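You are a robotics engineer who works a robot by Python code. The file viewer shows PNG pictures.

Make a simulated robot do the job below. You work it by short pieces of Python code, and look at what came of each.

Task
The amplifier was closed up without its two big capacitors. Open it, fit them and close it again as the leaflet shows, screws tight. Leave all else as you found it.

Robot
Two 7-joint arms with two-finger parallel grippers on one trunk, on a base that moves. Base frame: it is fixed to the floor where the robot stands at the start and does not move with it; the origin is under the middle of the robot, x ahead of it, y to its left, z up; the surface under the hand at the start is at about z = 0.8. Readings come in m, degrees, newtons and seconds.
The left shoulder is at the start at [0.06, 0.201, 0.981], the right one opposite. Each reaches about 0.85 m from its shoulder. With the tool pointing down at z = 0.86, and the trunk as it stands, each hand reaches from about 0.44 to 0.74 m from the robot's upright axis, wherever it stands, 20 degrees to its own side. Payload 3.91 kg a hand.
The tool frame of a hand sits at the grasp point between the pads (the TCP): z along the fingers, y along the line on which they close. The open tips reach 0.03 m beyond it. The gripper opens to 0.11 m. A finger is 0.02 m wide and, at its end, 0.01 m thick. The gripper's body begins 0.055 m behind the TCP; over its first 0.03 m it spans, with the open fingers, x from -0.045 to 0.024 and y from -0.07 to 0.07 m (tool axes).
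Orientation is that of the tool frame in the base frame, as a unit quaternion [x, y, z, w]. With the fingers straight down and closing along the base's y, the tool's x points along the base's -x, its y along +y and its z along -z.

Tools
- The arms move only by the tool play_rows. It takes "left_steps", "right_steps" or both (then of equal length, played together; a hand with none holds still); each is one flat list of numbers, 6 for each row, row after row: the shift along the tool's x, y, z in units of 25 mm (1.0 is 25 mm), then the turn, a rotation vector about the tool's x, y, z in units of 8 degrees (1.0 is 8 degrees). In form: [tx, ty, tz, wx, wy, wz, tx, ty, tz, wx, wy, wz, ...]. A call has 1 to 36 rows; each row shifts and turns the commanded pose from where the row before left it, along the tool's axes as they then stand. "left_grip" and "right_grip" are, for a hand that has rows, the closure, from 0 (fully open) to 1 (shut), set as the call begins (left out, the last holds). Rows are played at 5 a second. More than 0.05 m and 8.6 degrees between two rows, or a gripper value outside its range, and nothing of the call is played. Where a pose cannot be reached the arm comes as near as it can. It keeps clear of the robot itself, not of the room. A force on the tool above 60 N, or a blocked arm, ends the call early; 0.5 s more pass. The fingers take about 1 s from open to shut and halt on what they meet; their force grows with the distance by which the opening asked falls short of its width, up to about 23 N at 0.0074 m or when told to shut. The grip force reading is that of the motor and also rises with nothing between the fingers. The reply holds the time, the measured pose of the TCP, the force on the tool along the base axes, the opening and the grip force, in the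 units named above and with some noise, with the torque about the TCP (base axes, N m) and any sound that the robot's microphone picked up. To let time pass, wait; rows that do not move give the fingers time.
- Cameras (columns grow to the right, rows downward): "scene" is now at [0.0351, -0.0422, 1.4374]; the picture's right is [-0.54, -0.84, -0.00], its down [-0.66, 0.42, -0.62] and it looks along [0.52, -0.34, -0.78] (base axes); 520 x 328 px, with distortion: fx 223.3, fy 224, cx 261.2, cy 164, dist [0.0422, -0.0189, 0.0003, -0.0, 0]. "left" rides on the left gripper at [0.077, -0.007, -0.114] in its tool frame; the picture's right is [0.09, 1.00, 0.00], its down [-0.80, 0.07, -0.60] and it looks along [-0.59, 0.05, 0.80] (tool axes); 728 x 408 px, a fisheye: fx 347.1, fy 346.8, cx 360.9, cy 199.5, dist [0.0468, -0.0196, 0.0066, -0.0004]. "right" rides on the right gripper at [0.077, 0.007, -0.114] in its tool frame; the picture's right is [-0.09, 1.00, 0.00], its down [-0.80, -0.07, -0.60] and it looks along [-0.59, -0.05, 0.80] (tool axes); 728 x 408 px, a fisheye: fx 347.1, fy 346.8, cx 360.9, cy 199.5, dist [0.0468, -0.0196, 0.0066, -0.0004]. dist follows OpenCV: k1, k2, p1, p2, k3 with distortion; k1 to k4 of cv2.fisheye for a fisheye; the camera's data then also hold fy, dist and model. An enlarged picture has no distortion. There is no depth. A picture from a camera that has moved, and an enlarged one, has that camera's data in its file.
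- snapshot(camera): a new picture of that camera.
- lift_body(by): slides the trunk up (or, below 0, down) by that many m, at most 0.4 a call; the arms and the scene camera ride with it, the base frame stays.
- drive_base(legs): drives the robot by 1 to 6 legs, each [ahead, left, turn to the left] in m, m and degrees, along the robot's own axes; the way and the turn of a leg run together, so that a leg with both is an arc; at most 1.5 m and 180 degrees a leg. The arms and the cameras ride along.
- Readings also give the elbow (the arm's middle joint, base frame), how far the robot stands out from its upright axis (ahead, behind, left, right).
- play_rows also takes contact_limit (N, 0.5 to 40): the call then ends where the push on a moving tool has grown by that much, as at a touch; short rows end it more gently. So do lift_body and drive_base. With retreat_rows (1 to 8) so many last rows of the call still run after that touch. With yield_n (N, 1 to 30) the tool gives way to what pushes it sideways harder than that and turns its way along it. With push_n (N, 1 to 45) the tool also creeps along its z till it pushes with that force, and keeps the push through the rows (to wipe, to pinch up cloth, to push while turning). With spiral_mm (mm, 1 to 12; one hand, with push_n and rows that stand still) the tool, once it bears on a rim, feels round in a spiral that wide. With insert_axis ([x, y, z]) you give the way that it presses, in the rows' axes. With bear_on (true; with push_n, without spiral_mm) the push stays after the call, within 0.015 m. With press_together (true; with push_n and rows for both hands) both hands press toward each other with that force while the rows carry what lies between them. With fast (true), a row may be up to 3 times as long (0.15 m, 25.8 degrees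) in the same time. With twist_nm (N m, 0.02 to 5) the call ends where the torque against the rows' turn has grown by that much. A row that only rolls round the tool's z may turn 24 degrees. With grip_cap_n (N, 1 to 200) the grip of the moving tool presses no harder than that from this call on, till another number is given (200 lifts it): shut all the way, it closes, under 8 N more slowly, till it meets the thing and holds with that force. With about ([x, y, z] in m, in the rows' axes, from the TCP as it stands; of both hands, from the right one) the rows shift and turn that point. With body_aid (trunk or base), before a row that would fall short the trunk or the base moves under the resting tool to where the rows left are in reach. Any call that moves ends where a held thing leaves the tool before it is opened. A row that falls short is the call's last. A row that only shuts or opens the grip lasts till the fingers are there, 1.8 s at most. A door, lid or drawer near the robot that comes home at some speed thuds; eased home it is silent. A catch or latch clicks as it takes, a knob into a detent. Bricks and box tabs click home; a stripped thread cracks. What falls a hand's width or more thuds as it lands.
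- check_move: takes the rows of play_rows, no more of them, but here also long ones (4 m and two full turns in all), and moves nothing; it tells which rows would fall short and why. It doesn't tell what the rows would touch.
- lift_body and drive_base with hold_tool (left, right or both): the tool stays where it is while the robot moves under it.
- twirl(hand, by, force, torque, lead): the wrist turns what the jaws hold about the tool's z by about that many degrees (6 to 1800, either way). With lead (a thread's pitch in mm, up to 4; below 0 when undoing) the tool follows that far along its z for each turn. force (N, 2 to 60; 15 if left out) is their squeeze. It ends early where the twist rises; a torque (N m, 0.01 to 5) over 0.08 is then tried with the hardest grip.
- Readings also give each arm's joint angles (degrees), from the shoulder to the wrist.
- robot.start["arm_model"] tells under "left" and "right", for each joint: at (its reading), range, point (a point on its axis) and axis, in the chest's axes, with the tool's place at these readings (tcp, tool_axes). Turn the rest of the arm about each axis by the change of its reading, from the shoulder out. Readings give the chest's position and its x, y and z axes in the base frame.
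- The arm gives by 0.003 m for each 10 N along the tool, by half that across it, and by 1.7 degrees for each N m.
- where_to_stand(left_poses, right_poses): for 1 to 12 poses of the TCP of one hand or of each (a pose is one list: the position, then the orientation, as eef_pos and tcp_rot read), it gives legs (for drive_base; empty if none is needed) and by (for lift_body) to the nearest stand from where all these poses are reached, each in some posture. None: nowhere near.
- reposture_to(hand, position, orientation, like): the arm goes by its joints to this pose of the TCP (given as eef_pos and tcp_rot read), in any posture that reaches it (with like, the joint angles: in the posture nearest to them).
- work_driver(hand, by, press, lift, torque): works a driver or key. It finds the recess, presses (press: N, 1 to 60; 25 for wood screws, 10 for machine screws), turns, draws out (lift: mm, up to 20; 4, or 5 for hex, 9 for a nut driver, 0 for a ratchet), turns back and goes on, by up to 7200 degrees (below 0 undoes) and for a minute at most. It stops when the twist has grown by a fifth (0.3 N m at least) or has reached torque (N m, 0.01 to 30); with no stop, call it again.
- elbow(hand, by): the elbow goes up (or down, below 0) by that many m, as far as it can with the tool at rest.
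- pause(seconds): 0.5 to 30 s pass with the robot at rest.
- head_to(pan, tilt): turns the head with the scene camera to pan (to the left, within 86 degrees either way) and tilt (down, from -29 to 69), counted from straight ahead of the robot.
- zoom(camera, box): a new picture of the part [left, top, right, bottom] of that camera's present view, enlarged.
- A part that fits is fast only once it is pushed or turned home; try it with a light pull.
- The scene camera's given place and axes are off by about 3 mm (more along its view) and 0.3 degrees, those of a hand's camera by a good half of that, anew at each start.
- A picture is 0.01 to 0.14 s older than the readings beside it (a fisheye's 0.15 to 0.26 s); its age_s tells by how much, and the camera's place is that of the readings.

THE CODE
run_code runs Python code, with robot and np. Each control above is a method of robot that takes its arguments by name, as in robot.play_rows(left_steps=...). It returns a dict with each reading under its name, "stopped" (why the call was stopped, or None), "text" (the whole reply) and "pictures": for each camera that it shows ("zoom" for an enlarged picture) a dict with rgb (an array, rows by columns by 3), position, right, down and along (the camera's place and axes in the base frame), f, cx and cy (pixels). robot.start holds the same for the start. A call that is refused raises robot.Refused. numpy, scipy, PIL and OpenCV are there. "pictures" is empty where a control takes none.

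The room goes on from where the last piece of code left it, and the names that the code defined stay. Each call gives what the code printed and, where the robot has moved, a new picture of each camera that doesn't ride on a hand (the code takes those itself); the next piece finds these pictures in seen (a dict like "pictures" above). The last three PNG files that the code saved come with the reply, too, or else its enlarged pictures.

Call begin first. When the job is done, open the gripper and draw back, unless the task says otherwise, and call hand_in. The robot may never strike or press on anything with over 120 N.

Request:
begin()

```text
The code runs in /workdir/runs/start0.
time: 0.0
left_eef_pos: [0.3739, -0.0551, 1.1038]
left_tcp_rot: [0.0, 1.0, 0.001, -0.001]
left_force: [0.3, 0.4, 0.1]
left_ft_torque: [0.03, 0.02, 0.02]
left_finger_gap: 0.1099
left_gripper_force: 0.0
left_joint angles: [-52.5, 29.9, -6.2, 73.6, -10.5, 91.4, 47.8]
left_elbow: [0.164, 0.1761, 1.3021]
right_eef_pos: [0.2943, -0.4221, 1.0752]
right_tcp_rot: [0.0, 1.0, 0.001, -0.001]
right_force: [0.7, -0.1, -1.0]
right_ft_torque: [0.0, 0.0, -0.01]
right_finger_gap: 0.1098
right_gripper_force: 0.1
right_joint angles: [25.3, -9.4, 1.4, 95.1, -18.1, 86.1, -24.0]
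right_elbow: [0.0084, -0.292, 1.3028]
trunk travel left (down, up): [-0.425, 0.165]
robot x, y, heading: [-0.0039, 0.0009, -0.0]
stands out: [0.426, 0.287, 0.297, 0.491]
chest position: [0.0007, -0.0004, 0.9804]
chest axes: [[1.0, 0.0, -0.0011], [0.0, 1.0, 0.001], [0.0011, -0.001, 1.0]]
head pan, tilt: [-32.6, 51.5]
at 0 s; pictures: scene
```

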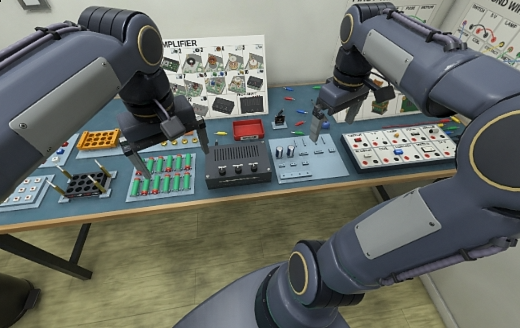

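```python
import numpy as np
from PIL import Image
print(robot.start.keys())
print(robot.start['arm_model'])
z=robot.zoom(camera='scene',box=[150,30,280,120])
print(z['text'])
z=robot.zoom(camera='scene',box=[190,80,360,195])
```

```text
dict_keys(['stopped', 'text', 'time', 'left_eef_pos', 'left_tcp_rot', 'left_force', 'left_ft_torque', 'left_finger_gap', 'left_gripper_force', 'left_joint angles', 'left_elbow', 'right_eef_pos', 'right_tcp_rot', 'right_force', 'right_ft_torque', 'right_finger_gap', 'right_gripper_force', 'right_joint angles', 'right_elbow', 'trunk travel left (down, up)', 'robot x, y, heading', 'stands out', 'chest position', 'chest axes', 'head pan, tilt', 'pictures', 'arm_model'])
{'left': {'at': [-52.47, 29.9, -6.21, 73.61, -10.52, 91.41, 47.79], 'range': [[-129.0, 129.0], [-84.0, 118.0], [-147.0, 147.0], [2.0, 152.0], [-164.0, 164.0], [-115.0, 115.0], [-172.0, 172.0]], 'point': [[0.0591, 0.147, -0.151], [0.059, 0.2024, 0.0001], [0.0896, 0.195, 0.0964], [0.1613, 0.1776, 0.3213], [0.2283, 0.1037, 0.3239], [0.3708, -0.0534, 0.3294], [0.3709, -0.0534, 0.2594]], 'axis': [[-0.001, 0.3438, 0.939], [0.7933, 0.572, -0.2086], [-0.3027, 0.0732, -0.9503], [0.7315, 0.657, -0.1824], [-0.6716, 0.7405, -0.026], [0.7407, 0.6718, 0.0002], [-0.0011, 0.001, 1.0]], 'slides': [False, False, False, False, False, False, False], 'tcp': [0.371, -0.0536, 0.1244], 'tool_axes': [[-1.0, 0.0, -0.0011], [0.0, 1.0, -0.001], [0.0011, -0.001, -1.0]]}, 'right': {'at': [25.32, -9.42, 1.4, 95.14, -18.07, 86.07, -23.98], 'range': [[-129.0, 129.0], [-84.0, 118.0], [-147.0, 147.0], [2.0, 152.0], [-164.0, 164.0], [-115.0, 115.0], [-172.0, 172.0]], 'point': [[0.0591, -0.1454, -0.1508], [0.059, -0.2004, 0.0005], [0.0438, -0.228, 0.0969], [0.0086, -0.2922, 0.3219], [0.0996, -0.3327, 0.3152], [0.293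, -0.4188, 0.3009], [0.2931, -0.4188, 0.2309]], 'axis': [[0.001, 0.342, -0.9397], [0.4274, 0.8494, 0.3096], [-0.149, -0.2716, 0.9508], [0.4055, 0.8602, 0.3092], [0.9116, -0.4055, -0.0672], [0.4065, 0.9137, -0.0002], [0.0012, -0.0008, -1.0]], 'slides': [False, False, False, False, False, False, False], 'tcp': [0.2933, -0.4189, 0.0959], 'tool_axes': [[-1.0, 0.0, -0.0012], [0.0, 1.0, -0.0008], [0.0012, -0.0008, -1.0]]}}
3.70 times; it has an f, cx and cy of its own
at 0 s; pictures: 002_zoom.png, 003_zoom.png
```

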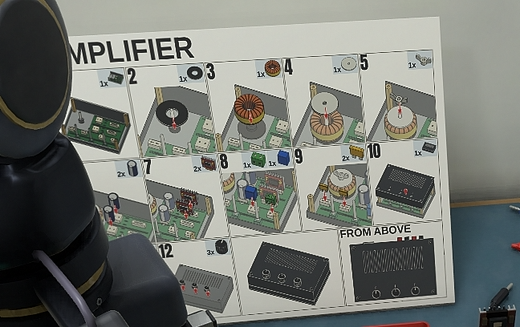

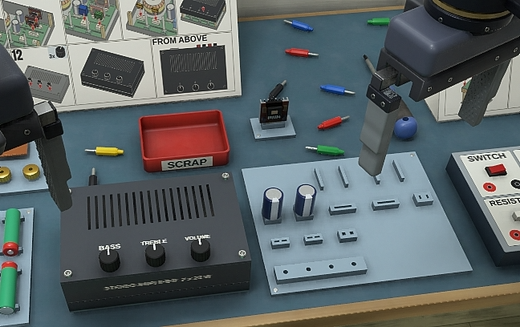

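```python
def save(p,name):
    Image.fromarray(p['rgb']).save(name)
l=robot.snapshot(camera='left'); r=robot.snapshot(camera='right')
print(l['text']); print({k:v for k,v in l['pictures']['left'].items() if k!='rgb'})
save(l['pictures']['left'],'l.png'); save(r['pictures']['right'],'r.png')
print({k:v for k,v in robot.start['pictures']['scene'].items() if k!='rgb'})
```

```text
taken
{'position': array([ 0.2958, -0.0625,  1.2171]), 'right': array([-8.850e-02,  9.961e-01,  6.000e-04]), 'down': array([0.8009, 0.0708, 0.5946]), 'along': array([ 0.5923,  0.0531, -0.804 ]), 'f': 347.1, 'cx': 360.9, 'cy': 199.5, 'fy': 346.8, 'dist': array([ 0.0468, -0.0196,  0.0066, -0.0004]), 'model': 'fisheye', 'age_s': 0.236}
{'position': array([ 0.0351, -0.0422,  1.4374]), 'right': array([-5.393e-01, -8.421e-01, -3.000e-04]), 'down': array([-0.6595,  0.4226, -0.6216]), 'along': array([ 0.5236, -0.3351, -0.7833]), 'f': 223.3, 'cx': 261.2, 'cy': 164.0, 'fy': 224.0, 'dist': array([ 0.0422, -0.0189,  0.0003, -0.    ,  0.    ]), 'model': 'radial', 'age_s': 0.106}
at 0 s; pictures: l.png, r.png
```

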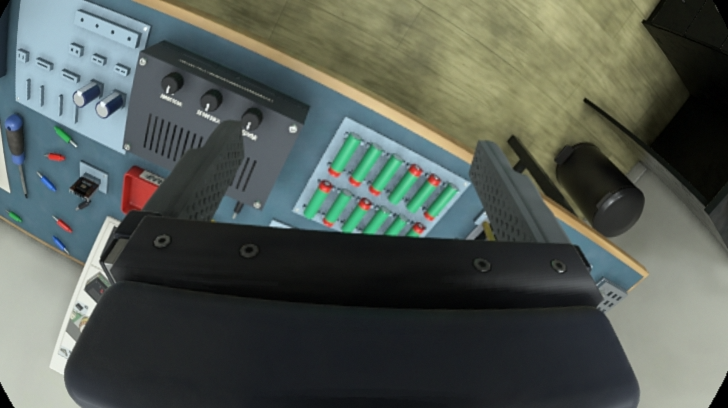

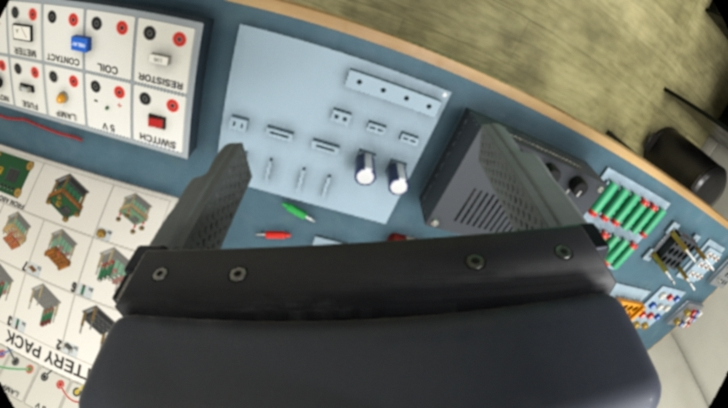

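```python
import cv2, time
from scipy.spatial.transform import Rotation as Rot
np.set_printoptions(precision=4,suppress=True,linewidth=160)
def Kmat(p): return np.array([[p['f'],0,p['cx']],[0,p.get('fy',p['f']),p['cy']],[0,0,1.]])
def Rc(p): return np.array([p['right'],p['down'],p['along']],float).T
def ray(p,u,v):
    m=p.get('model'); pt=np.array([[[u,v]]],float)
    if m=='fisheye': n=cv2.fisheye.undistortPoints(pt,Kmat(p),np.array(p['dist'],float))[0,0]
    elif m=='radial': n=cv2.undistortPoints(pt,Kmat(p),np.array(p['dist'],float))[0,0]
    else: n=[(u-p['cx'])/p['f'],(v-p['cy'])/p.get('fy',p['f'])]
    d=Rc(p)@np.array([n[0],n[1],1.]); return np.array(p['position'],float),d/np.linalg.norm(d)
def onz(p,u,v,z):
    o,d=ray(p,u,v); return o+d*(z-o[2])/d[2]
def proj(p,X):
    X=np.atleast_2d(np.array(X,float)); c=(X-np.array(p['position']))@Rc(p); m=p.get('model')
    if m=='fisheye': return cv2.fisheye.projectPoints(c.reshape(-1,1,3),np.zeros(3),np.zeros(3),Kmat(p),np.array(p['dist'],float))[0].reshape(-1,2)
    if m=='radial': return cv2.projectPoints(c.reshape(-1,1,3),np.zeros(3),np.zeros(3),Kmat(p),np.array(p['dist'],float))[0].reshape(-1,2)
    return np.c_[c[:,0]/c[:,2]*p['f']+p['cx'],c[:,1]/c[:,2]*p.get('fy',p['f'])+p['cy']]
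def tri(obs):
    A=np.zeros((3,3));b=np.zeros(3);rs=[]
    for p,u,v in obs:
        o,d=ray(p,u,v);M=np.eye(3)-np.outer(d,d);A+=M;b+=M@o;rs.append((o,M))
    X=np.linalg.solve(A,b); return X,np.array([np.linalg.norm(M@(X-o)) for o,M in rs])
S0=robot.start['pictures']['scene']; L0=l['pictures']['left']; R0=r['pictures']['right']
for n,(u,v) in dict(e1=(0,228),e2=(250,198),e3=(440,172),back=(300,85),drv=(325,122)).items(): print(n,onz(S0,u,v,0.8))
Z=z['pictures']['zoom']; print({k:v for k,v in Z.items() if k!='rgb'})
print(tri([(Z,226,176),(L0,127,147),(R0,435,222)]))
print(tri([(Z,241,252),(L0,142,62)]))
print(tri([(Z,68,272),(L0,293,129)]))
print(tri([(Z,275,291),(R0,446,94)]))
print(tri([(Z,273,193),(R0,398,186),(L0,102,109)]))
print(tri([(Z,307,190),(R0,365,176),(L0,80,99)]))
```

```text
e1 [0.6726 0.4552 0.8   ]
e2 [ 0.3624 -0.2084  0.8   ]
e3 [ 0.0959 -0.8197  0.8   ]
back [ 0.7811 -0.7511  0.8   ]
drv [ 0.5063 -0.6664  0.8   ]
{'position': array([ 0.0351, -0.0422,  1.4374]), 'right': array([-0.5393, -0.8421, -0.0003]), 'down': array([-0.6595,  0.4226, -0.6216]), 'along': array([ 0.5236, -0.3351, -0.7833]), 'f': 640.2, 'cx': 221.0, 'cy': 238.8, 'age_s': 0.106}
(array([ 0.4954, -0.346 ,  0.8679]), array([0.0017, 0.0013, 0.0006]))
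(array([ 0.3818, -0.2904,  0.8788]), array([0.0008, 0.0008]))
(array([ 0.4542, -0.1191,  0.885 ]), array([0.0011, 0.0011]))
(array([ 0.3575, -0.3252,  0.8023]), array([0.0007, 0.0007]))
(array([ 0.4508, -0.3884,  0.8504]), array([0.0032, 0.0015, 0.002 ]))
(array([ 0.4346, -0.4269,  0.8486]), array([0.0016, 0.0009, 0.0008]))
at 0 s; pictures: none, as the robot has not moved
```

```python
ST={'s':robot.start}
def upd(r):
    if 'left_eef_pos' in r: ST['s']=r
    return r
def pose(h): 
    s=ST['s']; return np.array(s[h+'_eef_pos'],float),Rot.from_quat(s[h+'_tcp_rot'])
r=upd(robot.drive_base(legs=[[0,0,-24.3]]))
print(r['text'])
r=upd(robot.head_to(pan=0,tilt=45))
print(r['text'])
```

```text
time: 1.7
left_eef_pos: [0.3168, -0.2057, 1.1028]
left_tcp_rot: [0.212, 0.977, 0.001, 0.0]
left_force: [0.0, -0.2, 0.5]
left_ft_torque: [0.0, 0.0, -0.01]
left_finger_gap: 0.1099
left_gripper_force: 0.1
left_joint angles: [-52.5, 30.0, -6.2, 73.6, -10.5, 91.5, 47.8]
left_elbow: [0.2222, 0.0927, 1.3032]
right_eef_pos: [0.0939, -0.506, 1.0757]
right_tcp_rot: [0.212, 0.977, 0.001, -0.001]
right_force: [0.0, -0.4, 0.0]
right_ft_torque: [0.04, -0.01, -0.04]
right_finger_gap: 0.1098
right_gripper_force: 0.0
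right_joint angles: [25.3, -9.4, 1.3, 95.1, -18.0, 86.1, -24.1]
right_elbow: [-0.1108, -0.2727, 1.2986]
trunk travel left (down, up): [-0.425, 0.165]
robot x, y, heading: [0.0009, -0.0049, -24.5]
stands out: [0.427, 0.287, 0.297, 0.491]
chest position: [0.0004, -0.0007, 0.9804]
chest axes: [[0.91, -0.4146, -0.0011], [0.4146, 0.91, 0.0009], [0.0006, -0.0013, 1.0]]
head pan, tilt: [-32.6, 51.5]
time: 3.1
left_eef_pos: [0.3169, -0.2054, 1.1028]
left_tcp_rot: [0.211, 0.977, 0.001, -0.001]
left_force: [-0.1, 0.1, -0.4]
left_ft_torque: [0.01, -0.03, -0.04]
left_finger_gap: 0.1099
left_gripper_force: 0.2
left_joint angles: [-52.5, 30.0, -6.2, 73.6, -10.5, 91.4, 47.8]
left_elbow: [0.2222, 0.0927, 1.3032]
right_eef_pos: [0.0943, -0.506, 1.0757]
right_tcp_rot: [0.212, 0.977, 0.001, -0.001]
right_force: [-0.8, -0.7, 0.4]
right_ft_torque: [0.01, -0.02, -0.04]
right_finger_gap: 0.1098
right_gripper_force: 0.0
right_joint angles: [25.3, -9.4, 1.4, 95.1, -18.0, 86.1, -24.0]
right_elbow: [-0.1074, -0.2732, 1.3033]
trunk travel left (down, up): [-0.425, 0.165]
robot x, y, heading: [0.0009, -0.0049, -24.4]
stands out: [0.427, 0.287, 0.297, 0.491]
chest position: [0.0003, -0.0007, 0.9804]
chest axes: [[0.9104, -0.4137, -0.0011], [0.4137, 0.9104, 0.001], [0.0006, -0.0013, 1.0]]
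head pan, tilt: [0.0, 44.9]
at 3 s; pictures: scene
```

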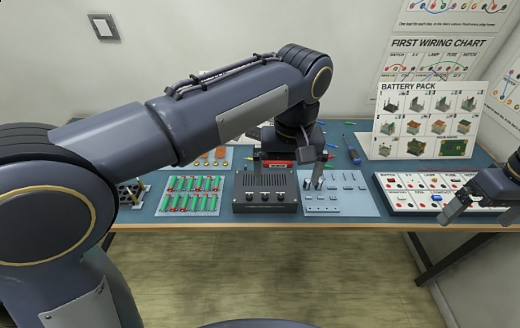

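```python
HW=-24.4
RW=Rot.from_euler('z',HW,degrees=True)
def B(p): return RW.apply(np.array(p,float))
def W(p): return RW.inv().apply(np.array(p,float))
DOWN=Rot.from_quat([0,1,0,0])
def ori(yaw=0,pitch=0,roll=0):
    # tool down in work frame; pitch>0 tips the fingers forward (+X of yawed frame); roll>0 tips the fingers to +Y
    return RW*Rot.from_euler('z',yaw,degrees=True)*Rot.from_euler('y',-pitch,degrees=True)*Rot.from_euler('x',roll,degrees=True)*DOWN
def mkrows(p0,R0,p1,R1,step=0.03,ang=7,n=None):
    d=p1-p0; rv=(R0.inv()*R1).as_rotvec(degrees=True)
    if n is None: n=max(1,int(np.ceil(np.linalg.norm(d)/step)),int(np.ceil(np.linalg.norm(rv)/ang)))
    rows=[];Rk=R0
    for i in range(n):
        rows.append(list(Rk.inv().apply(d/n)/0.025)+list(rv/n/8)); Rk=Rk*Rot.from_rotvec(rv/n,degrees=True)
    return rows
def flat(rows): return [float(x) for r in rows for x in r]
def play(h,rows,grip=None,**kw):
    a={h+'_steps':flat(rows)}
    if grip is not None: a[h+'_grip']=float(grip)
    r=upd(robot.play_rows(**a,**kw))
    if r['stopped']: print('STOPPED:',r['stopped'])
    return r
def show(h,tag=''):
    s=ST['s'];p,R=pose(h)
    e=(RW.inv()*R*DOWN.inv()).as_euler('ZYX',degrees=True)
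    print(tag,h,'W',W(p),'ypr',np.round([e[0],-e[1],e[2]],1),'F',np.round(W(s[h+'_force']),1),'T',np.round(W(s[h+'_ft_torque']),2),'gap',s[h+'_finger_gap'],'gf',s[h+'_gripper_force'],'t',s['time'])
def move(h,pw=None,R=None,step=0.03,ang=7,grip=None,quiet=False,**kw):
    p0,R0=pose(h); p1=p0 if pw is None else B(pw); R1=R0 if R is None else R
    rows=mkrows(p0,R0,p1,R1,step,ang)
    for i in range(0,len(rows),36):
        r=play(h,rows[i:i+36],grip,**kw)
        if r['stopped']: break
    if not quiet: show(h)
    return r
def check(h,pw,R):
    p0,R0=pose(h); rows=mkrows(p0,R0,B(pw),R,0.04,8)
    r=robot.check_move(**{h+'_steps':flat(rows[:36])}); print(r['text']); return r
show('left');show('right')
r=move('left',[0.36,0.36,1.10],ori(0))
print(r['text'])
z=robot.zoom(camera='scene',box=[190,70,330,160])
```

```text
left W [ 0.3734 -0.0561  1.1028] ypr [ 0.  -0.1  0.1] F [-0.1  0.  -0.4] T [ 0.02 -0.02 -0.04] gap 0.1099 gf 0.2 t 3.1
 right W [ 0.2949 -0.4219  1.0757] ypr [-0.1 -0.1  0.1] F [-0.4 -1.   0.4] T [ 0.02 -0.01 -0.04] gap 0.1098 gf 0.0 t 3.1
 left W [0.3614 0.3603 1.1014] ypr [ 0.  -0.1  0.1] F [-0.  -0.9  0.1] T [-0.   -0.07 -0.02] gap 0.1099 gf 0.2 t 6.9
time: 6.9
left_eef_pos: [0.478, 0.1788, 1.1014]
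left_tcp_rot: [0.211, 0.977, 0.001, -0.001]
left_force: [-0.4, -0.8, 0.1]
left_ft_torque: [-0.03, -0.06, -0.02]
left_finger_gap: 0.1099
left_gripper_force: 0.2
left_joint angles: [-21.1, -1.9, -27.3, 87.4, -20.9, 91.9, -7.3]
left_elbow: [0.1761, 0.2732, 1.2984]
right_eef_pos: [0.0956, -0.5046, 1.0759]
right_tcp_rot: [0.212, 0.977, 0.001, -0.001]
right_force: [-0.1, -0.1, 0.2]
right_ft_torque: [-0.01, -0.06, 0.01]
right_finger_gap: 0.1098
right_gripper_force: 0.1
right_joint angles: [25.3, -9.4, 1.4, 95.1, -18.0, 86.1, -24.0]
right_elbow: [-0.1074, -0.2732, 1.3033]
left joints allow a turn about the tool's z of: [160.0, -180.0]
trunk travel left (down, up): [-0.425, 0.165]
robot x, y, heading: [0.0009, -0.0049, -24.4]
stands out: [0.405, 0.287, 0.431, 0.49]
chest position: [0.0009, 0.0005, 0.9815]
chest axes: [[0.9104, -0.4138, -0.0008], [0.4138, 0.9104, 0.0], [0.0007, -0.0004, 1.0]]
head pan, tilt: [0.1, 44.9]
at 7 s; pictures: scene, 010_zoom.png
```

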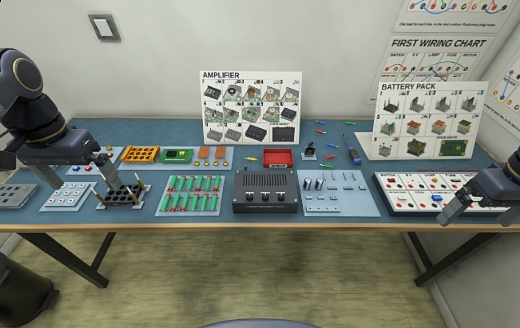

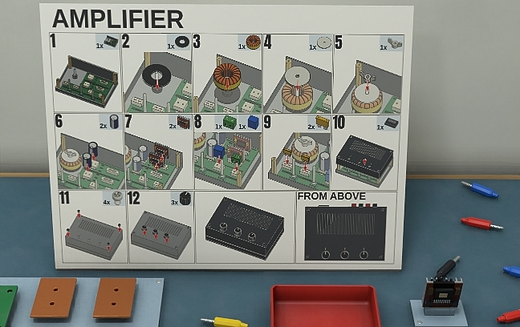

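```python
def zm(cam,box,name=None,scale=2):
    z=robot.zoom(camera=cam,box=[float(b) for b in box]); p=z['pictures']['zoom']
    if name:
        im=Image.fromarray(p['rgb']); im=im.resize((int(im.width*scale),int(im.height*scale)),Image.LANCZOS); im.save(name)
    return p
S1=seen['scene']
a=zm('scene',[198,96,248,128],'a.png'); print(a['f'],a['rgb'].shape)
b=zm('scene',[200,117,255,146],'b.png')
c=zm('scene',[245,98,305,146],'c.png')
```

```text
2296.6 (327, 520, 3)
at 7 s; pictures: a.png, b.png, c.png
```

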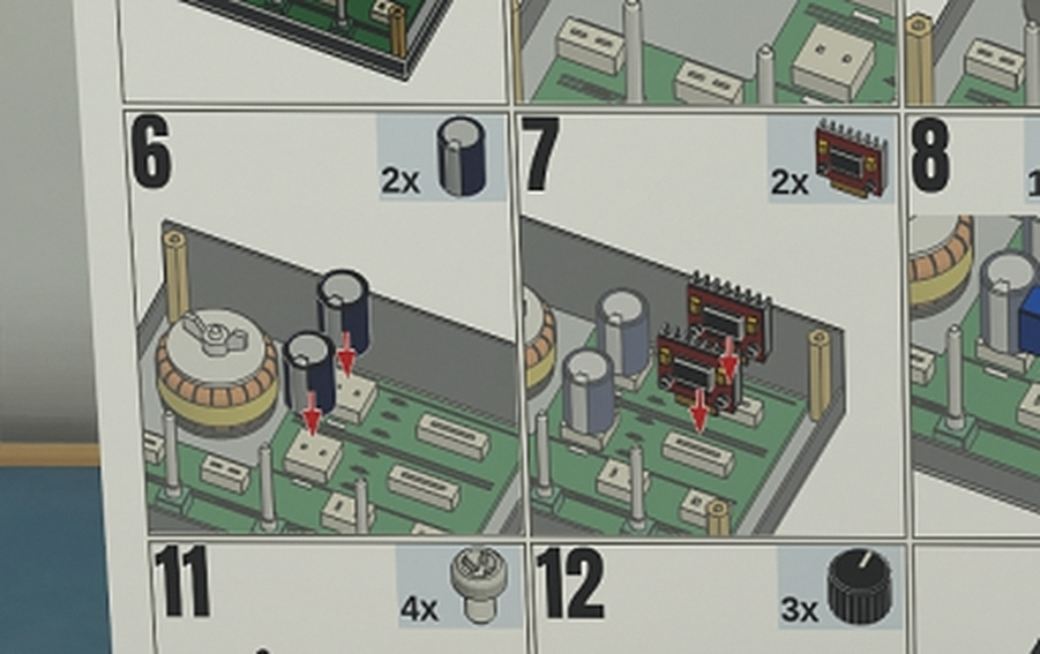

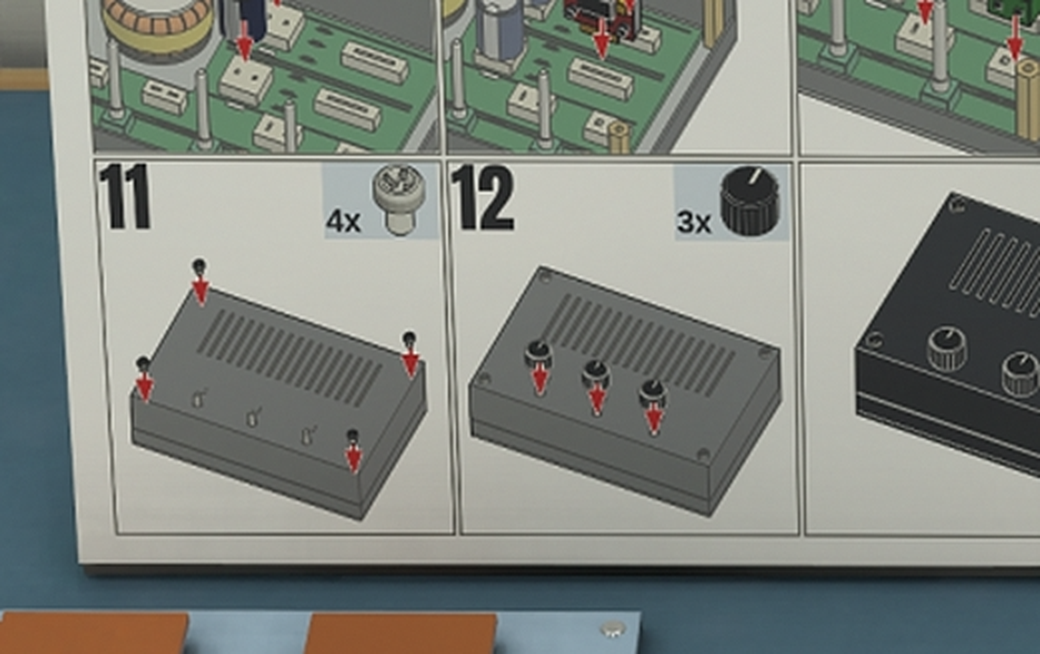

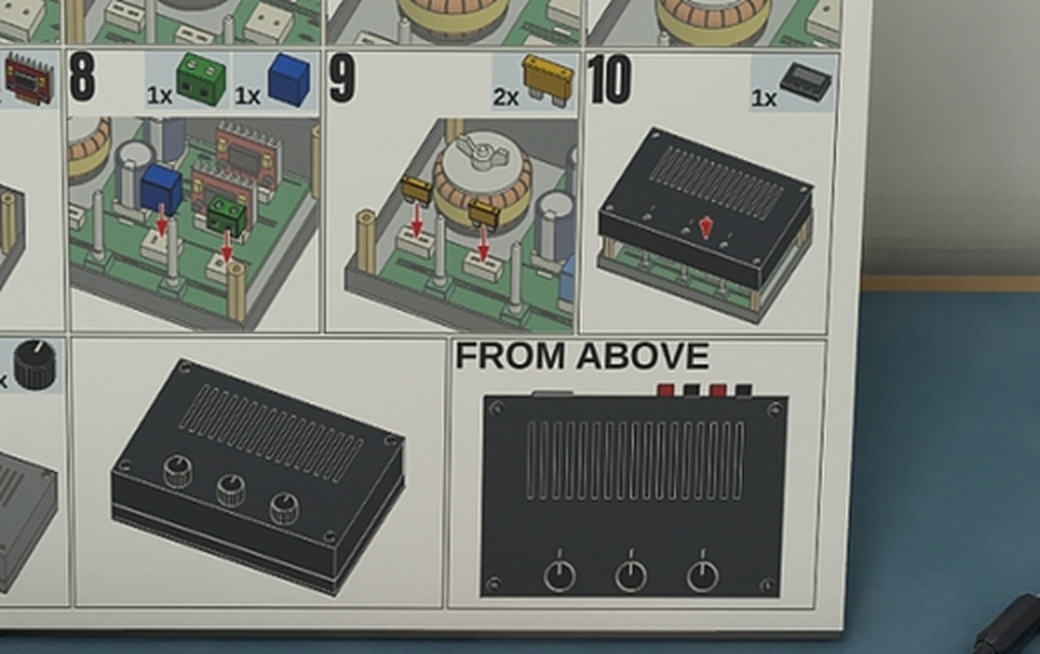

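```python
a=zm('scene',[222,155,312,222],'a.png')
b=zm('scene',[295,160,385,222],'b.png')
c=zm('scene',[290,115,380,175],'c.png')
Za,Zb,Zc=a,b,c
```

```text
at 7 s; pictures: a.png, b.png, c.png
```

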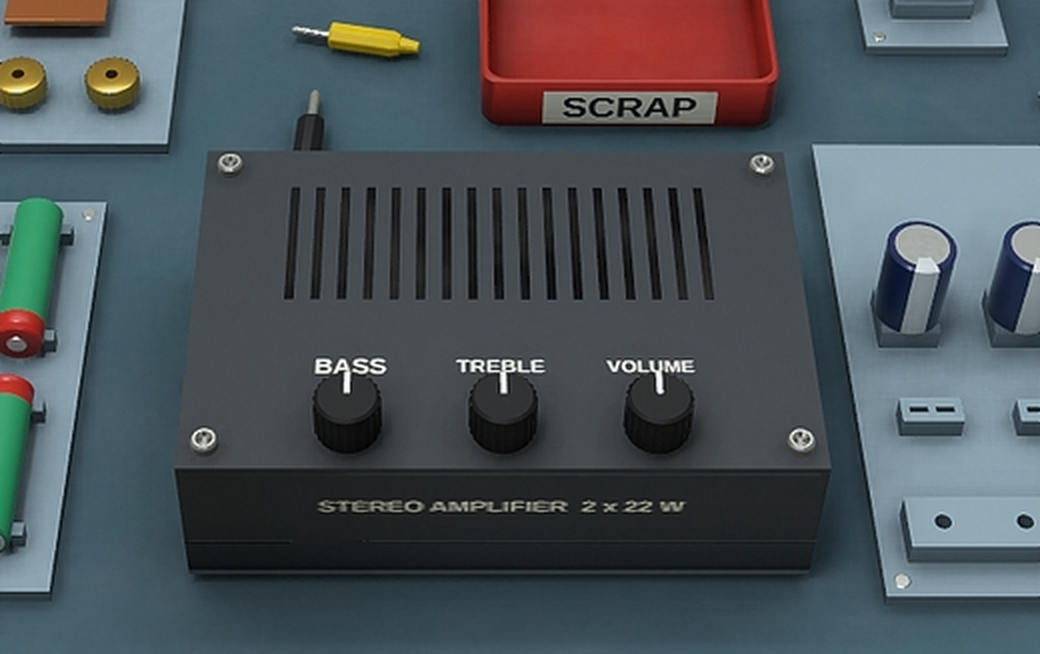

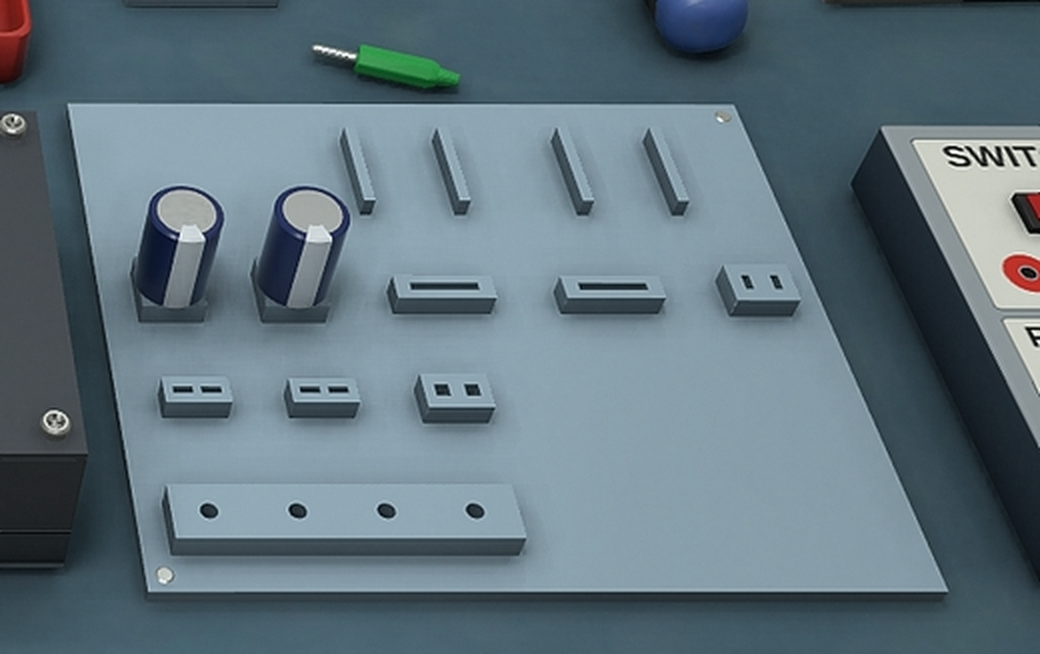

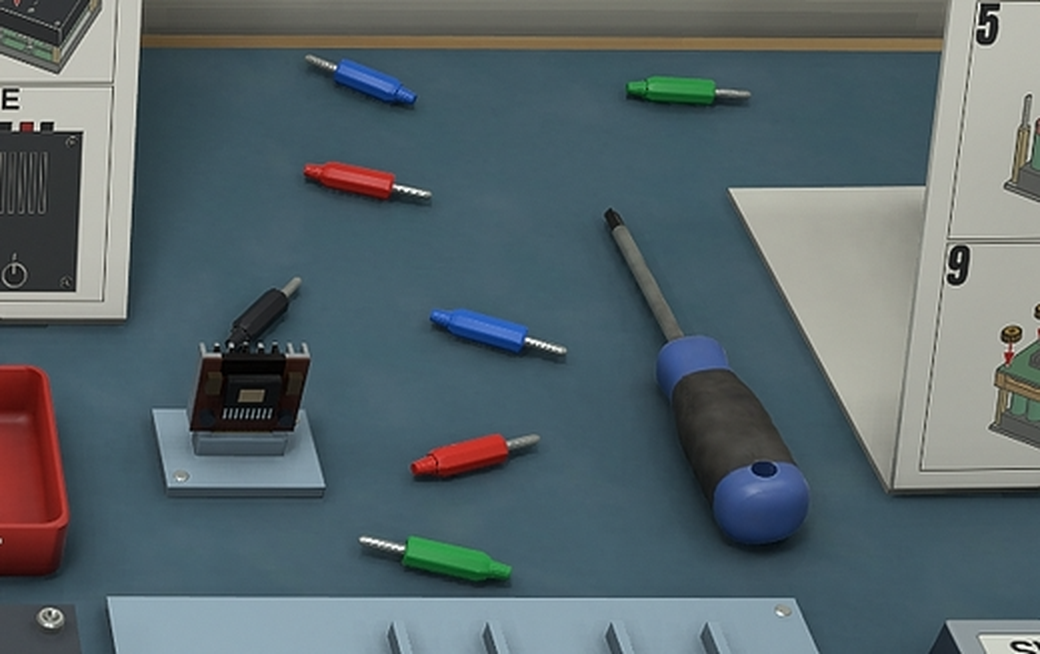

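```python
def snap(cam,name=None,scale=1.5):
    p=robot.snapshot(camera=cam)['pictures'][cam]
    if name:
        im=Image.fromarray(p['rgb']); im=im.resize((int(im.width*scale),int(im.height*scale)),Image.LANCZOS); im.save(name)
    return p
for n,(p,u,v,zz) in dict(sBL=(Za,230/2,162/2,0.872),sBR=(Za,762/2,163/2,0.872),sFL=(Za,203/2,438/2,0.872),sFR=(Za,801/2,438/2,0.872),
   botFL=(Za,190/2,573/2,0.8),botFR=(Za,811/2,573/2,0.8),tip=(Zc,610/2,210/2,0.81),butt=(Zc,765/2,515/2,0.815)).items(): print(n,W(onz(p,u,v,zz)))
check('right',[0.52,-0.02,1.0],ori(0))
r=move('right',[0.45,-0.1,1.05],ori(0))
r=move('right',[0.55,-0.02,0.99],ori(0))
P1=snap('right','r.png')
```

```text
sBL [0.5897 0.0836 0.872 ]
sBR [ 0.5892 -0.1068  0.872 ]
sFL [0.4691 0.0831 0.872 ]
sFR [ 0.4691 -0.1078  0.872 ]
botFL [0.4651 0.0933 0.8   ]
botFR [ 0.4652 -0.1186  0.8   ]
tip [ 0.8832 -0.378   0.81  ]
butt [ 0.694  -0.3849  0.815 ]
every row is in reach
 right W [ 0.4487 -0.1018  1.048 ] ypr [-0.1 -0.1 -0. ] F [0.1 0.4 0.2] T [-0.01 -0.02 -0.02] gap 0.1098 gf 0.1 t 10.4
 right W [ 0.5507 -0.0172  0.9914] ypr [-0.1 -0.1 -0.1] F [0.4 0.3 0.4] T [ 0.   -0.03  0.  ] gap 0.1098 gf 0.1 t 11.9
at 12 s; pictures: scene, r.png
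```

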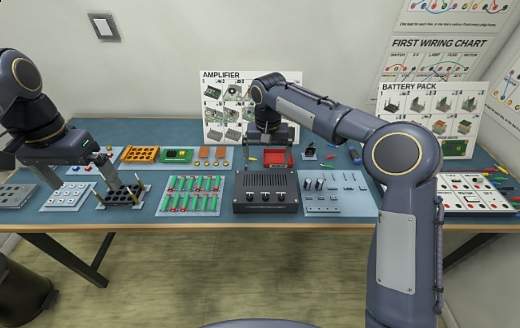

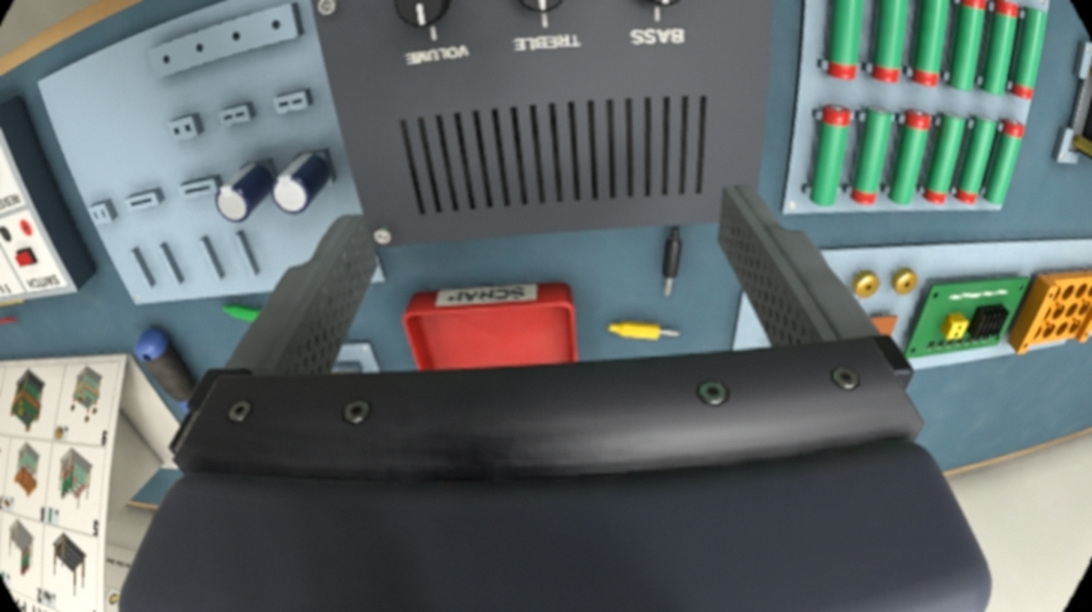

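```python
def zoom_at(cam,Xw,half=40,base=None):
    if base is None: base=snap(cam)
    u,v=proj(base,B(Xw))[0]; H,Wd=base['rgb'].shape[:2]; hh=half*H/Wd
    u=np.clip(u,half,Wd-half); v=np.clip(v,hh,H-hh)
    return zm(cam,[u-half,v-hh,u+half,v+hh])
def ortho(p,cw,size,res=0.0001):
    # top view, up = +X(W), left = +Y(W); size=(sx,sy)
    sx,sy=(size,size) if np.isscalar(size) else size
    nx,ny=int(round(sx/res)),int(round(sy/res))
    ii,jj=np.meshgrid(np.arange(nx),np.arange(ny),indexing='ij')
    X=np.c_[cw[0]+((nx-1)/2-ii.ravel())*res,cw[1]+((ny-1)/2-jj.ravel())*res,np.full(ii.size,cw[2])]
    uv=proj(p,B(X)).astype(np.float32).reshape(nx,ny,2)
    return cv2.remap(p['rgb'],uv[...,0],uv[...,1],cv2.INTER_CUBIC)
def tile(ims,ncol,name):
    h=max(i.shape[0] for i in ims);w=max(i.shape[1] for i in ims);nr=(len(ims)+ncol-1)//ncol
    T=np.full((nr*h,ncol*w,3),255,np.uint8)
    for k,i in enumerate(ims): T[k//ncol*h:k//ncol*h+i.shape[0],k%ncol*w:k%ncol*w+i.shape[1]]=i
    Image.fromarray(T).save(name); return T
def cross(im,c=(255,0,0)):
    im=im.copy();h,w=im.shape[:2]
    cv2.line(im,(w//2,0),(w//2,h//6),c,1);cv2.line(im,(w//2,h-h//6),(w//2,h),c,1);cv2.line(im,(0,h//2),(w//6,h//2),c,1);cv2.line(im,(w-w//6,h//2),(w,h//2),c,1);cv2.circle(im,(w//2,h//2),1,c,-1)
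    return im
SC={'BL':[0.5895,0.0835,0.872],'BR':[0.5895,-0.107,0.872],'FL':[0.469,0.083,0.872],'FR':[0.469,-0.1075,0.872]}
r=move('right',[0.50,-0.012,1.0],ori(0,-12))
robot.pause(seconds=0.5)
P=snap('right','r.png')
V1={k:zoom_at('right',X,60,P) for k,X in SC.items()}
print({k:v for k,v in V1['BL'].items() if k!='rgb'},V1['BL']['rgb'].shape)
tile([cross(ortho(V1[k],SC[k],0.03)) for k in SC],2,'t.png');
```

```text
right W [ 0.4983 -0.0133  1.0017] ypr [  0.1 -11.6  -0.3] F [-0.2  0.7  0.1] T [0. 0. 0.] gap 0.1098 gf 0.0 t 12.8
{'position': array([ 0.4037, -0.1907,  1.1273]), 'right': array([ 0.4878,  0.8726, -0.0215]), 'down': array([ 0.7958, -0.4344,  0.4219]), 'along': array([ 0.3588, -0.2229, -0.9064]), 'f': 1835.0, 'cx': -349.3, 'cy': 257.7, 'age_s': 0.24} (728, 728, 3)
at 13 s; pictures: scene, r.png, t.png
```

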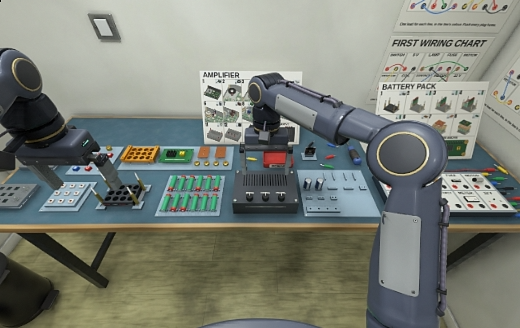

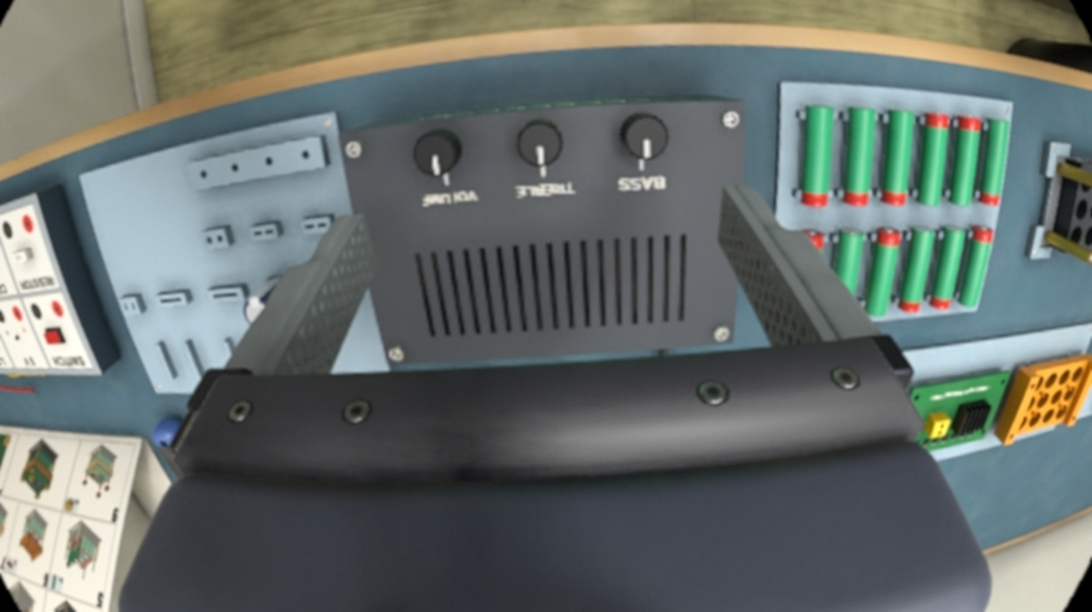

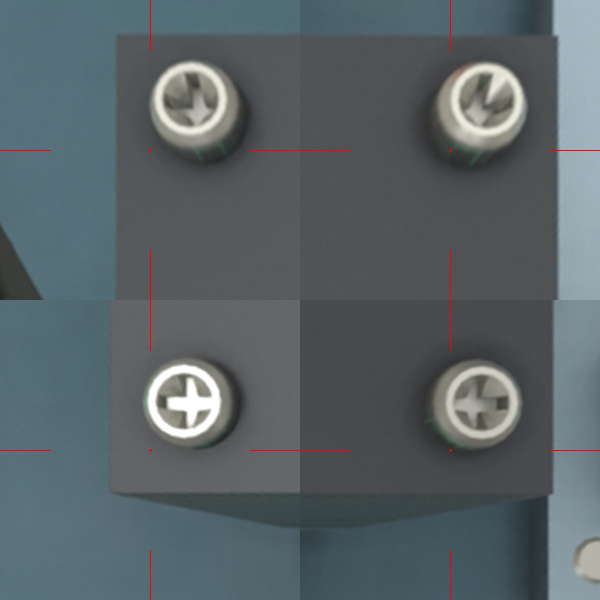

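```python
from scipy import ndimage as ndi
from scipy.optimize import least_squares, minimize
def ringfit(im,r0,rr=0.15,w=5,sign=1,c0=None,search=None):
    g=cv2.GaussianBlur(im.astype(np.float32).mean(2),(0,0),1.0)
    th=np.linspace(0,2*np.pi,90,endpoint=False);cs,sn=np.cos(th),np.sin(th)
    def S(x,y,r):
        f=lambda q:ndi.map_coordinates(g,[y+q*sn,x+q*cs],order=1,mode='nearest')
        v=sign*(f(r)-0.5*(f(r-w)+f(r+w)))
        return np.mean(np.tanh(v/40))
    best=None
    for r in np.linspace(r0*(1-rr),r0*(1+rr),7):
        k=int(r+w+3);yy,xx=np.mgrid[-k:k+1,-k:k+1];d=np.hypot(xx,yy)
        ker=np.exp(-(d-r)**2/2)-0.5*np.exp(-(d-r+w)**2/2)*r/(r-w)-0.5*np.exp(-(d-r-w)**2/2)*r/(r+w);ker-=ker.mean();ker/=r
        m=sign*cv2.filter2D(g,-1,ker.astype(np.float32),borderType=cv2.BORDER_REPLICATE)
        y,x=np.unravel_index(m.argmax(),m.shape);s=S(x,y,r)
        if best is None or s>best[0]: best=(s,x,y,r)
    o=minimize(lambda q:-S(*q),best[1:],method='Nelder-Mead',options=dict(initial_simplex=np.array(best[1:])+np.r_[np.zeros((1,3)),np.eye(3)*1.5],xatol=0.05))
    return o.x,-o.fun
def o2w(cw,shape,x,y,res=0.0001): return np.array([cw[0]+((shape[0]-1)/2-y)*res,cw[1]+((shape[1]-1)/2-x)*res,cw[2]])
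def findscrew(p,cw,size=0.03,r0=33):
    im=ortho(p,cw,size);(x,y,r),s=ringfit(im,r0)
    X=o2w(cw,im.shape,x,y);im=im.copy();cv2.circle(im,(int(x*16),int(y*16)),int(r*16),(255,0,0),1,cv2.LINE_AA,4)
    return X,r,s,im
VIEWS=[V1]
for pw,R in [([0.56,-0.012,0.99],ori(0,20)),([0.53,-0.03,1.0],ori(60,-8)),([0.53,0.0,1.0],ori(-60,-8))]:
    check('right',pw,R)
r=move('right',[0.56,-0.012,1.0],ori(0,12)); upd(robot.pause(seconds=0.6))
P=snap('right'); VIEWS.append({k:zoom_at('right',X,60,P) for k,X in SC.items()})
r=move('right',[0.53,-0.03,1.02],ori(75,-8)); upd(robot.pause(seconds=0.6))
P=snap('right'); VIEWS.append({k:zoom_at('right',X,60,P) for k,X in SC.items()})
r=move('right',[0.53,0.0,1.02],ori(-75,-8)); upd(robot.pause(seconds=0.6))
P=snap('right'); VIEWS.append({k:zoom_at('right',X,60,P) for k,X in SC.items()})
ims=[]
for V in VIEWS:
    for k in SC:
        X,rr,s,im=findscrew(V[k],SC[k]);print(k,X,round(rr,1),round(s,2));ims.append(im)
tile(ims,4,'t.png');
```

```text
every row is in reach
every row is in reach
every row is in reach
 right W [ 0.5609 -0.0123  0.9994] ypr [ 0.1 11.7  0.2] F [ 0.4  1.3 -0.3] T [-0.01 -0.04  0.02] gap 0.1098 gf 0.1 t 14.5
 right W [ 0.5302 -0.0292  1.0178] ypr [75.1 -7.7 -0. ] F [0.4 0.3 0.6] T [-0.03 -0.03  0.  ] gap 0.1098 gf 0.2 t 18.0
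 right W [ 0.5294 -0.0005  1.022 ] ypr [-75.5  -8.1  -0.2] F [-0.5 -0.2  0.9] T [-0.02 -0.03 -0.04] gap 0.1098 gf 0.1 t 23.3
BL [0.5946 0.0794 0.872 ] 32.2 0.95
BR [ 0.5945 -0.1107  0.872 ] 32.3 0.92
FL [0.4739 0.0795 0.872 ] 32.6 0.97
FR [ 0.4737 -0.1107  0.872 ] 32.3 0.91
BL [0.594  0.0822 0.872 ] 32.4 0.95
BR [ 0.5941 -0.1085  0.872 ] 32.4 0.86
FL [0.4839 0.098  0.872 ] 28.0 0.0
FR [ 0.4818 -0.1165  0.872 ] 6.1 0.33
BL [0.5948 0.0784 0.872 ] 32.3 0.95
BR [ 0.5949 -0.1115  0.872 ] 32.3 0.99
FL [0.4741 0.0782 0.872 ] 32.3 0.97
FR [ 0.4744 -0.1114  0.872 ] 30.1 0.46
BL [0.5967 0.0827 0.872 ] 32.5 0.97
BR [ 0.5971 -0.1079  0.872 ] 32.4 0.97
FL [0.4756 0.0824 0.872 ] 32.8 0.95
FR [ 0.4759 -0.1081  0.872 ] 32.3 0.62
at 24 s; pictures: scene, t.png
```

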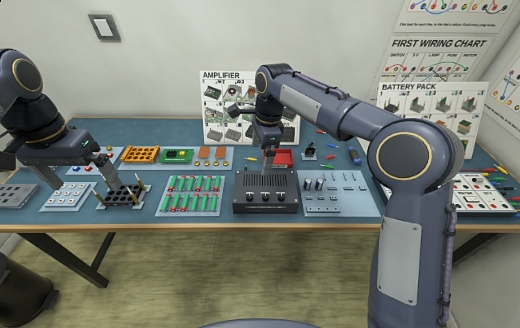

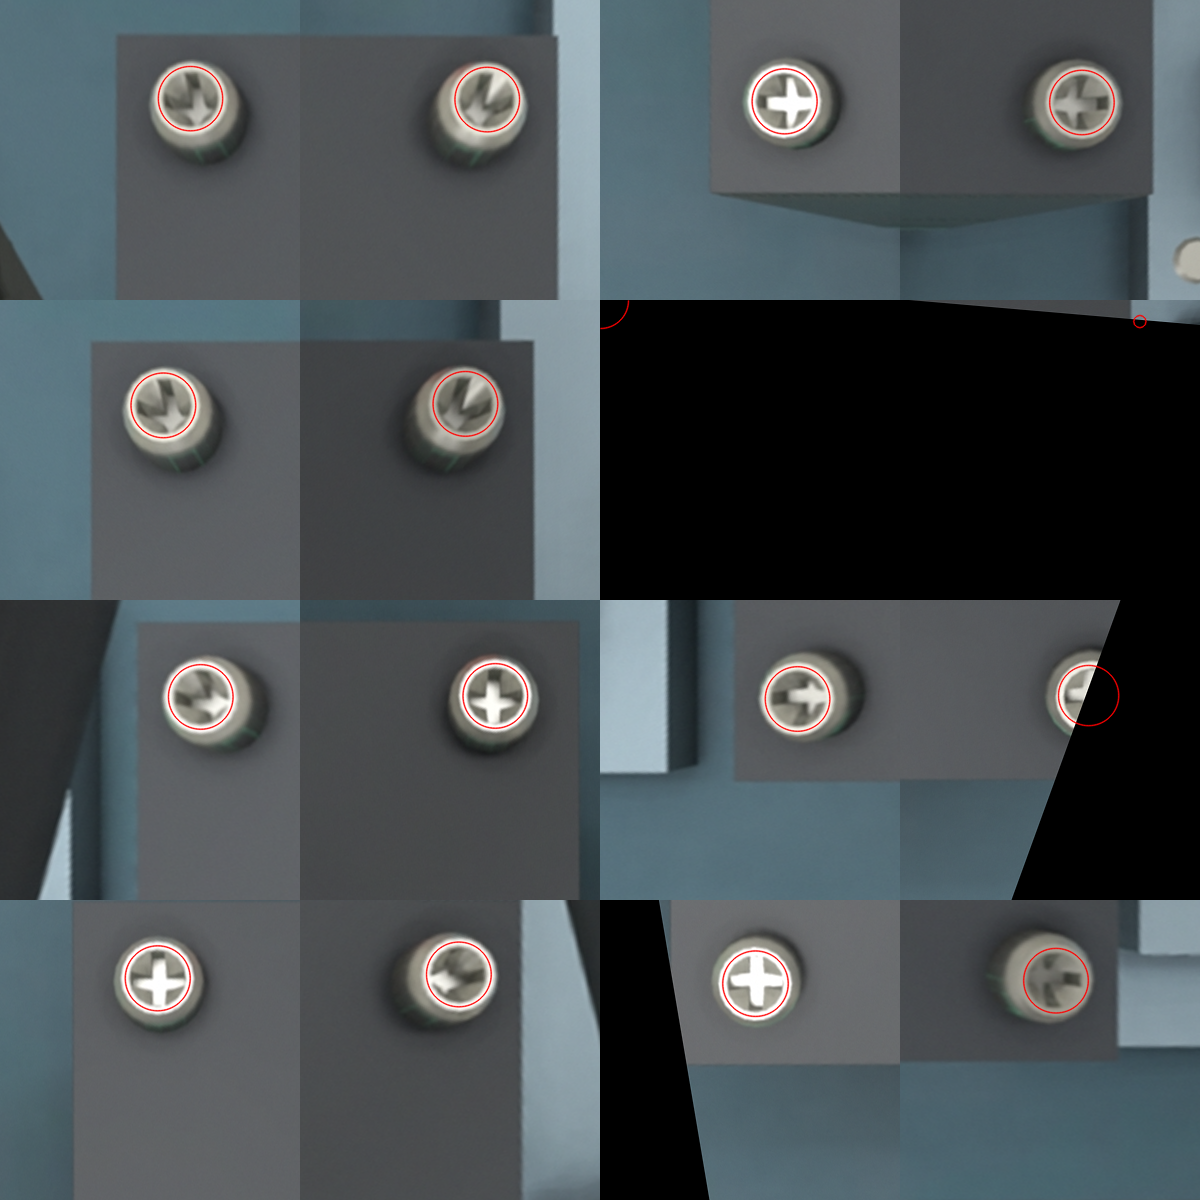

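```python
SC={'BL':[0.595,0.0805,0.872],'BR':[0.595,-0.1095,0.872],'FL':[0.4745,0.0805,0.872],'FR':[0.4745,-0.1095,0.872]}
def obsview(h,keys=('BL','FR'),tag=''):
    upd(robot.pause(seconds=0.6)); P=snap(h); V={k:zoom_at(h,SC[k],60,P) for k in keys}
    s=ST['s']
    print(tag,[ (k,np.round(findscrew(V[k],SC[k])[0][:2]*1000,1).tolist()) for k in keys], s[h+'_joint angles'], s['chest position'], s['robot x, y, heading'])
    return V
p0=np.array([0.50,-0.012,1.0]);R0_=ori(0,-12)
move('right',p0+[0,0,0.02],R0_);move('right',p0,R0_); obsview('right',tag='from above')
for d in ([0,0.03,0],[0,-0.03,0],[0.03,0,0],[-0.03,0,0]):
    move('right',p0+d,R0_,quiet=True); obsview('right',tag='   at '+str(d)); move('right',p0,R0_); obsview('right',tag='from '+str(d))
```

```text
right W [ 0.5005 -0.0123  1.0185] ypr [ -0.  -11.6  -0.3] F [-0.1 -0.2  0. ] T [ 0.   -0.01  0.04] gap 0.1098 gf 0.0 t 26.5
 right W [ 0.5011 -0.0121  1.0007] ypr [  0.1 -12.2  -0.3] F [-0.3 -0.5 -0.2] T [-0.03  0.02 -0.03] gap 0.1098 gf 0.0 t 27.0
from above [('BL', [595.7, 80.8]), ('FR', [474.6, -110.1])] [-15.1, 48.6, 25.8, 60.1, -27.3, 97.0, 40.6] [0.0013, 0.0005, 0.9806] [0.0009, -0.0049, -24.4]
   at [0, 0.03, 0] [('BL', [595.5, 81.2]), ('FR', [474.3, -109.7])] [-19.0, 51.5, 25.2, 56.8, -27.4, 97.4, 43.6] [0.0014, 0.0006, 0.9806] [0.0009, -0.0049, -24.4]
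 right W [ 0.4995 -0.0129  1.0011] ypr [  0.2 -11.9   0.3] F [ 0.3 -0.1  0.2] T [-0.03  0.01  0.  ] gap 0.1098 gf 0.2 t 29.9
from [0, 0.03, 0] [('BL', [594.5, 81.2]), ('FR', [473.5, -109.6])] [-15.4, 48.0, 25.1, 61.1, -27.0, 96.1, 40.6] [0.0013, 0.0005, 0.9806] [0.0009, -0.0049, -24.4]
   at [0, -0.03, 0] [('BL', [596.1, 79.0]), ('FR', [473.7, -111.1])] [-11.5, 45.9, 26.2, 63.5, -27.6, 96.3, 38.4] [0.0013, 0.0005, 0.9806] [0.0009, -0.0049, -24.4]
 right W [ 0.4991 -0.0103  1.    ] ypr [  0.1 -12.   -0.1] F [0.4 1.1 0.6] T [-0.01  0.02  0.02] gap 0.1098 gf 0.0 t 32.5
from [0, -0.03, 0] [('BL', [597.1, 80.3]), ('FR', [476.1, -111.3])] [-15.2, 48.5, 25.9, 60.6, -27.5, 96.6, 41.1] [0.0013, 0.0005, 0.9806] [0.0009, -0.0049, -24.4]
   at [0.03, 0, 0] [('BL', [595.4, 79.9]), ('FR', [474.7, -110.5])] [-16.2, 53.5, 24.6, 50.5, -28.9, 100.5, 37.3] [0.0014, 0.0005, 0.9806] [0.0009, -0.0049, -24.4]
 right W [ 0.5002 -0.0093  0.9998] ypr [ -0.2 -11.7  -0.1] F [-0.6  0.2  0.8] T [-0.    0.01  0.  ] gap 0.1098 gf 0.1 t 35.3
from [0.03, 0, 0] [('BL', [594.3, 80.6]), ('FR', [473.7, -109.8])] [-15.7, 48.3, 25.2, 60.7, -27.2, 96.4, 41.2] [0.0013, 0.0006, 0.9806] [0.0009, -0.0049, -24.4]
   at [-0.03, 0, 0] [('BL', [606.7, 82.8]), ('FR', [473.4, -110.4])] [-14.3, 43.6, 27.5, 69.5, -26.4, 93.4, 44.6] [0.0017, -0.0006, 0.9808] [0.0009, -0.0049, -24.4]
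 right W [ 0.5002 -0.0121  0.9981] ypr [  0.2 -12.3   0.1] F [-0.4 -0.2 -0.2] T [ 0.02  0.02 -0.01] gap 0.1098 gf 0.1 t 38.1
from [-0.03, 0, 0] [('BL', [594.3, 80.1]), ('FR', [473.7, -110.7])] [-15.0, 48.8, 26.1, 60.4, -27.8, 96.9, 40.8] [0.0018, -0.0007, 0.9808] [0.0009, -0.0049, -24.4]
at 39 s; pictures: scene, 096_zoom.png, 100_zoom.png, 101_zoom.png
```

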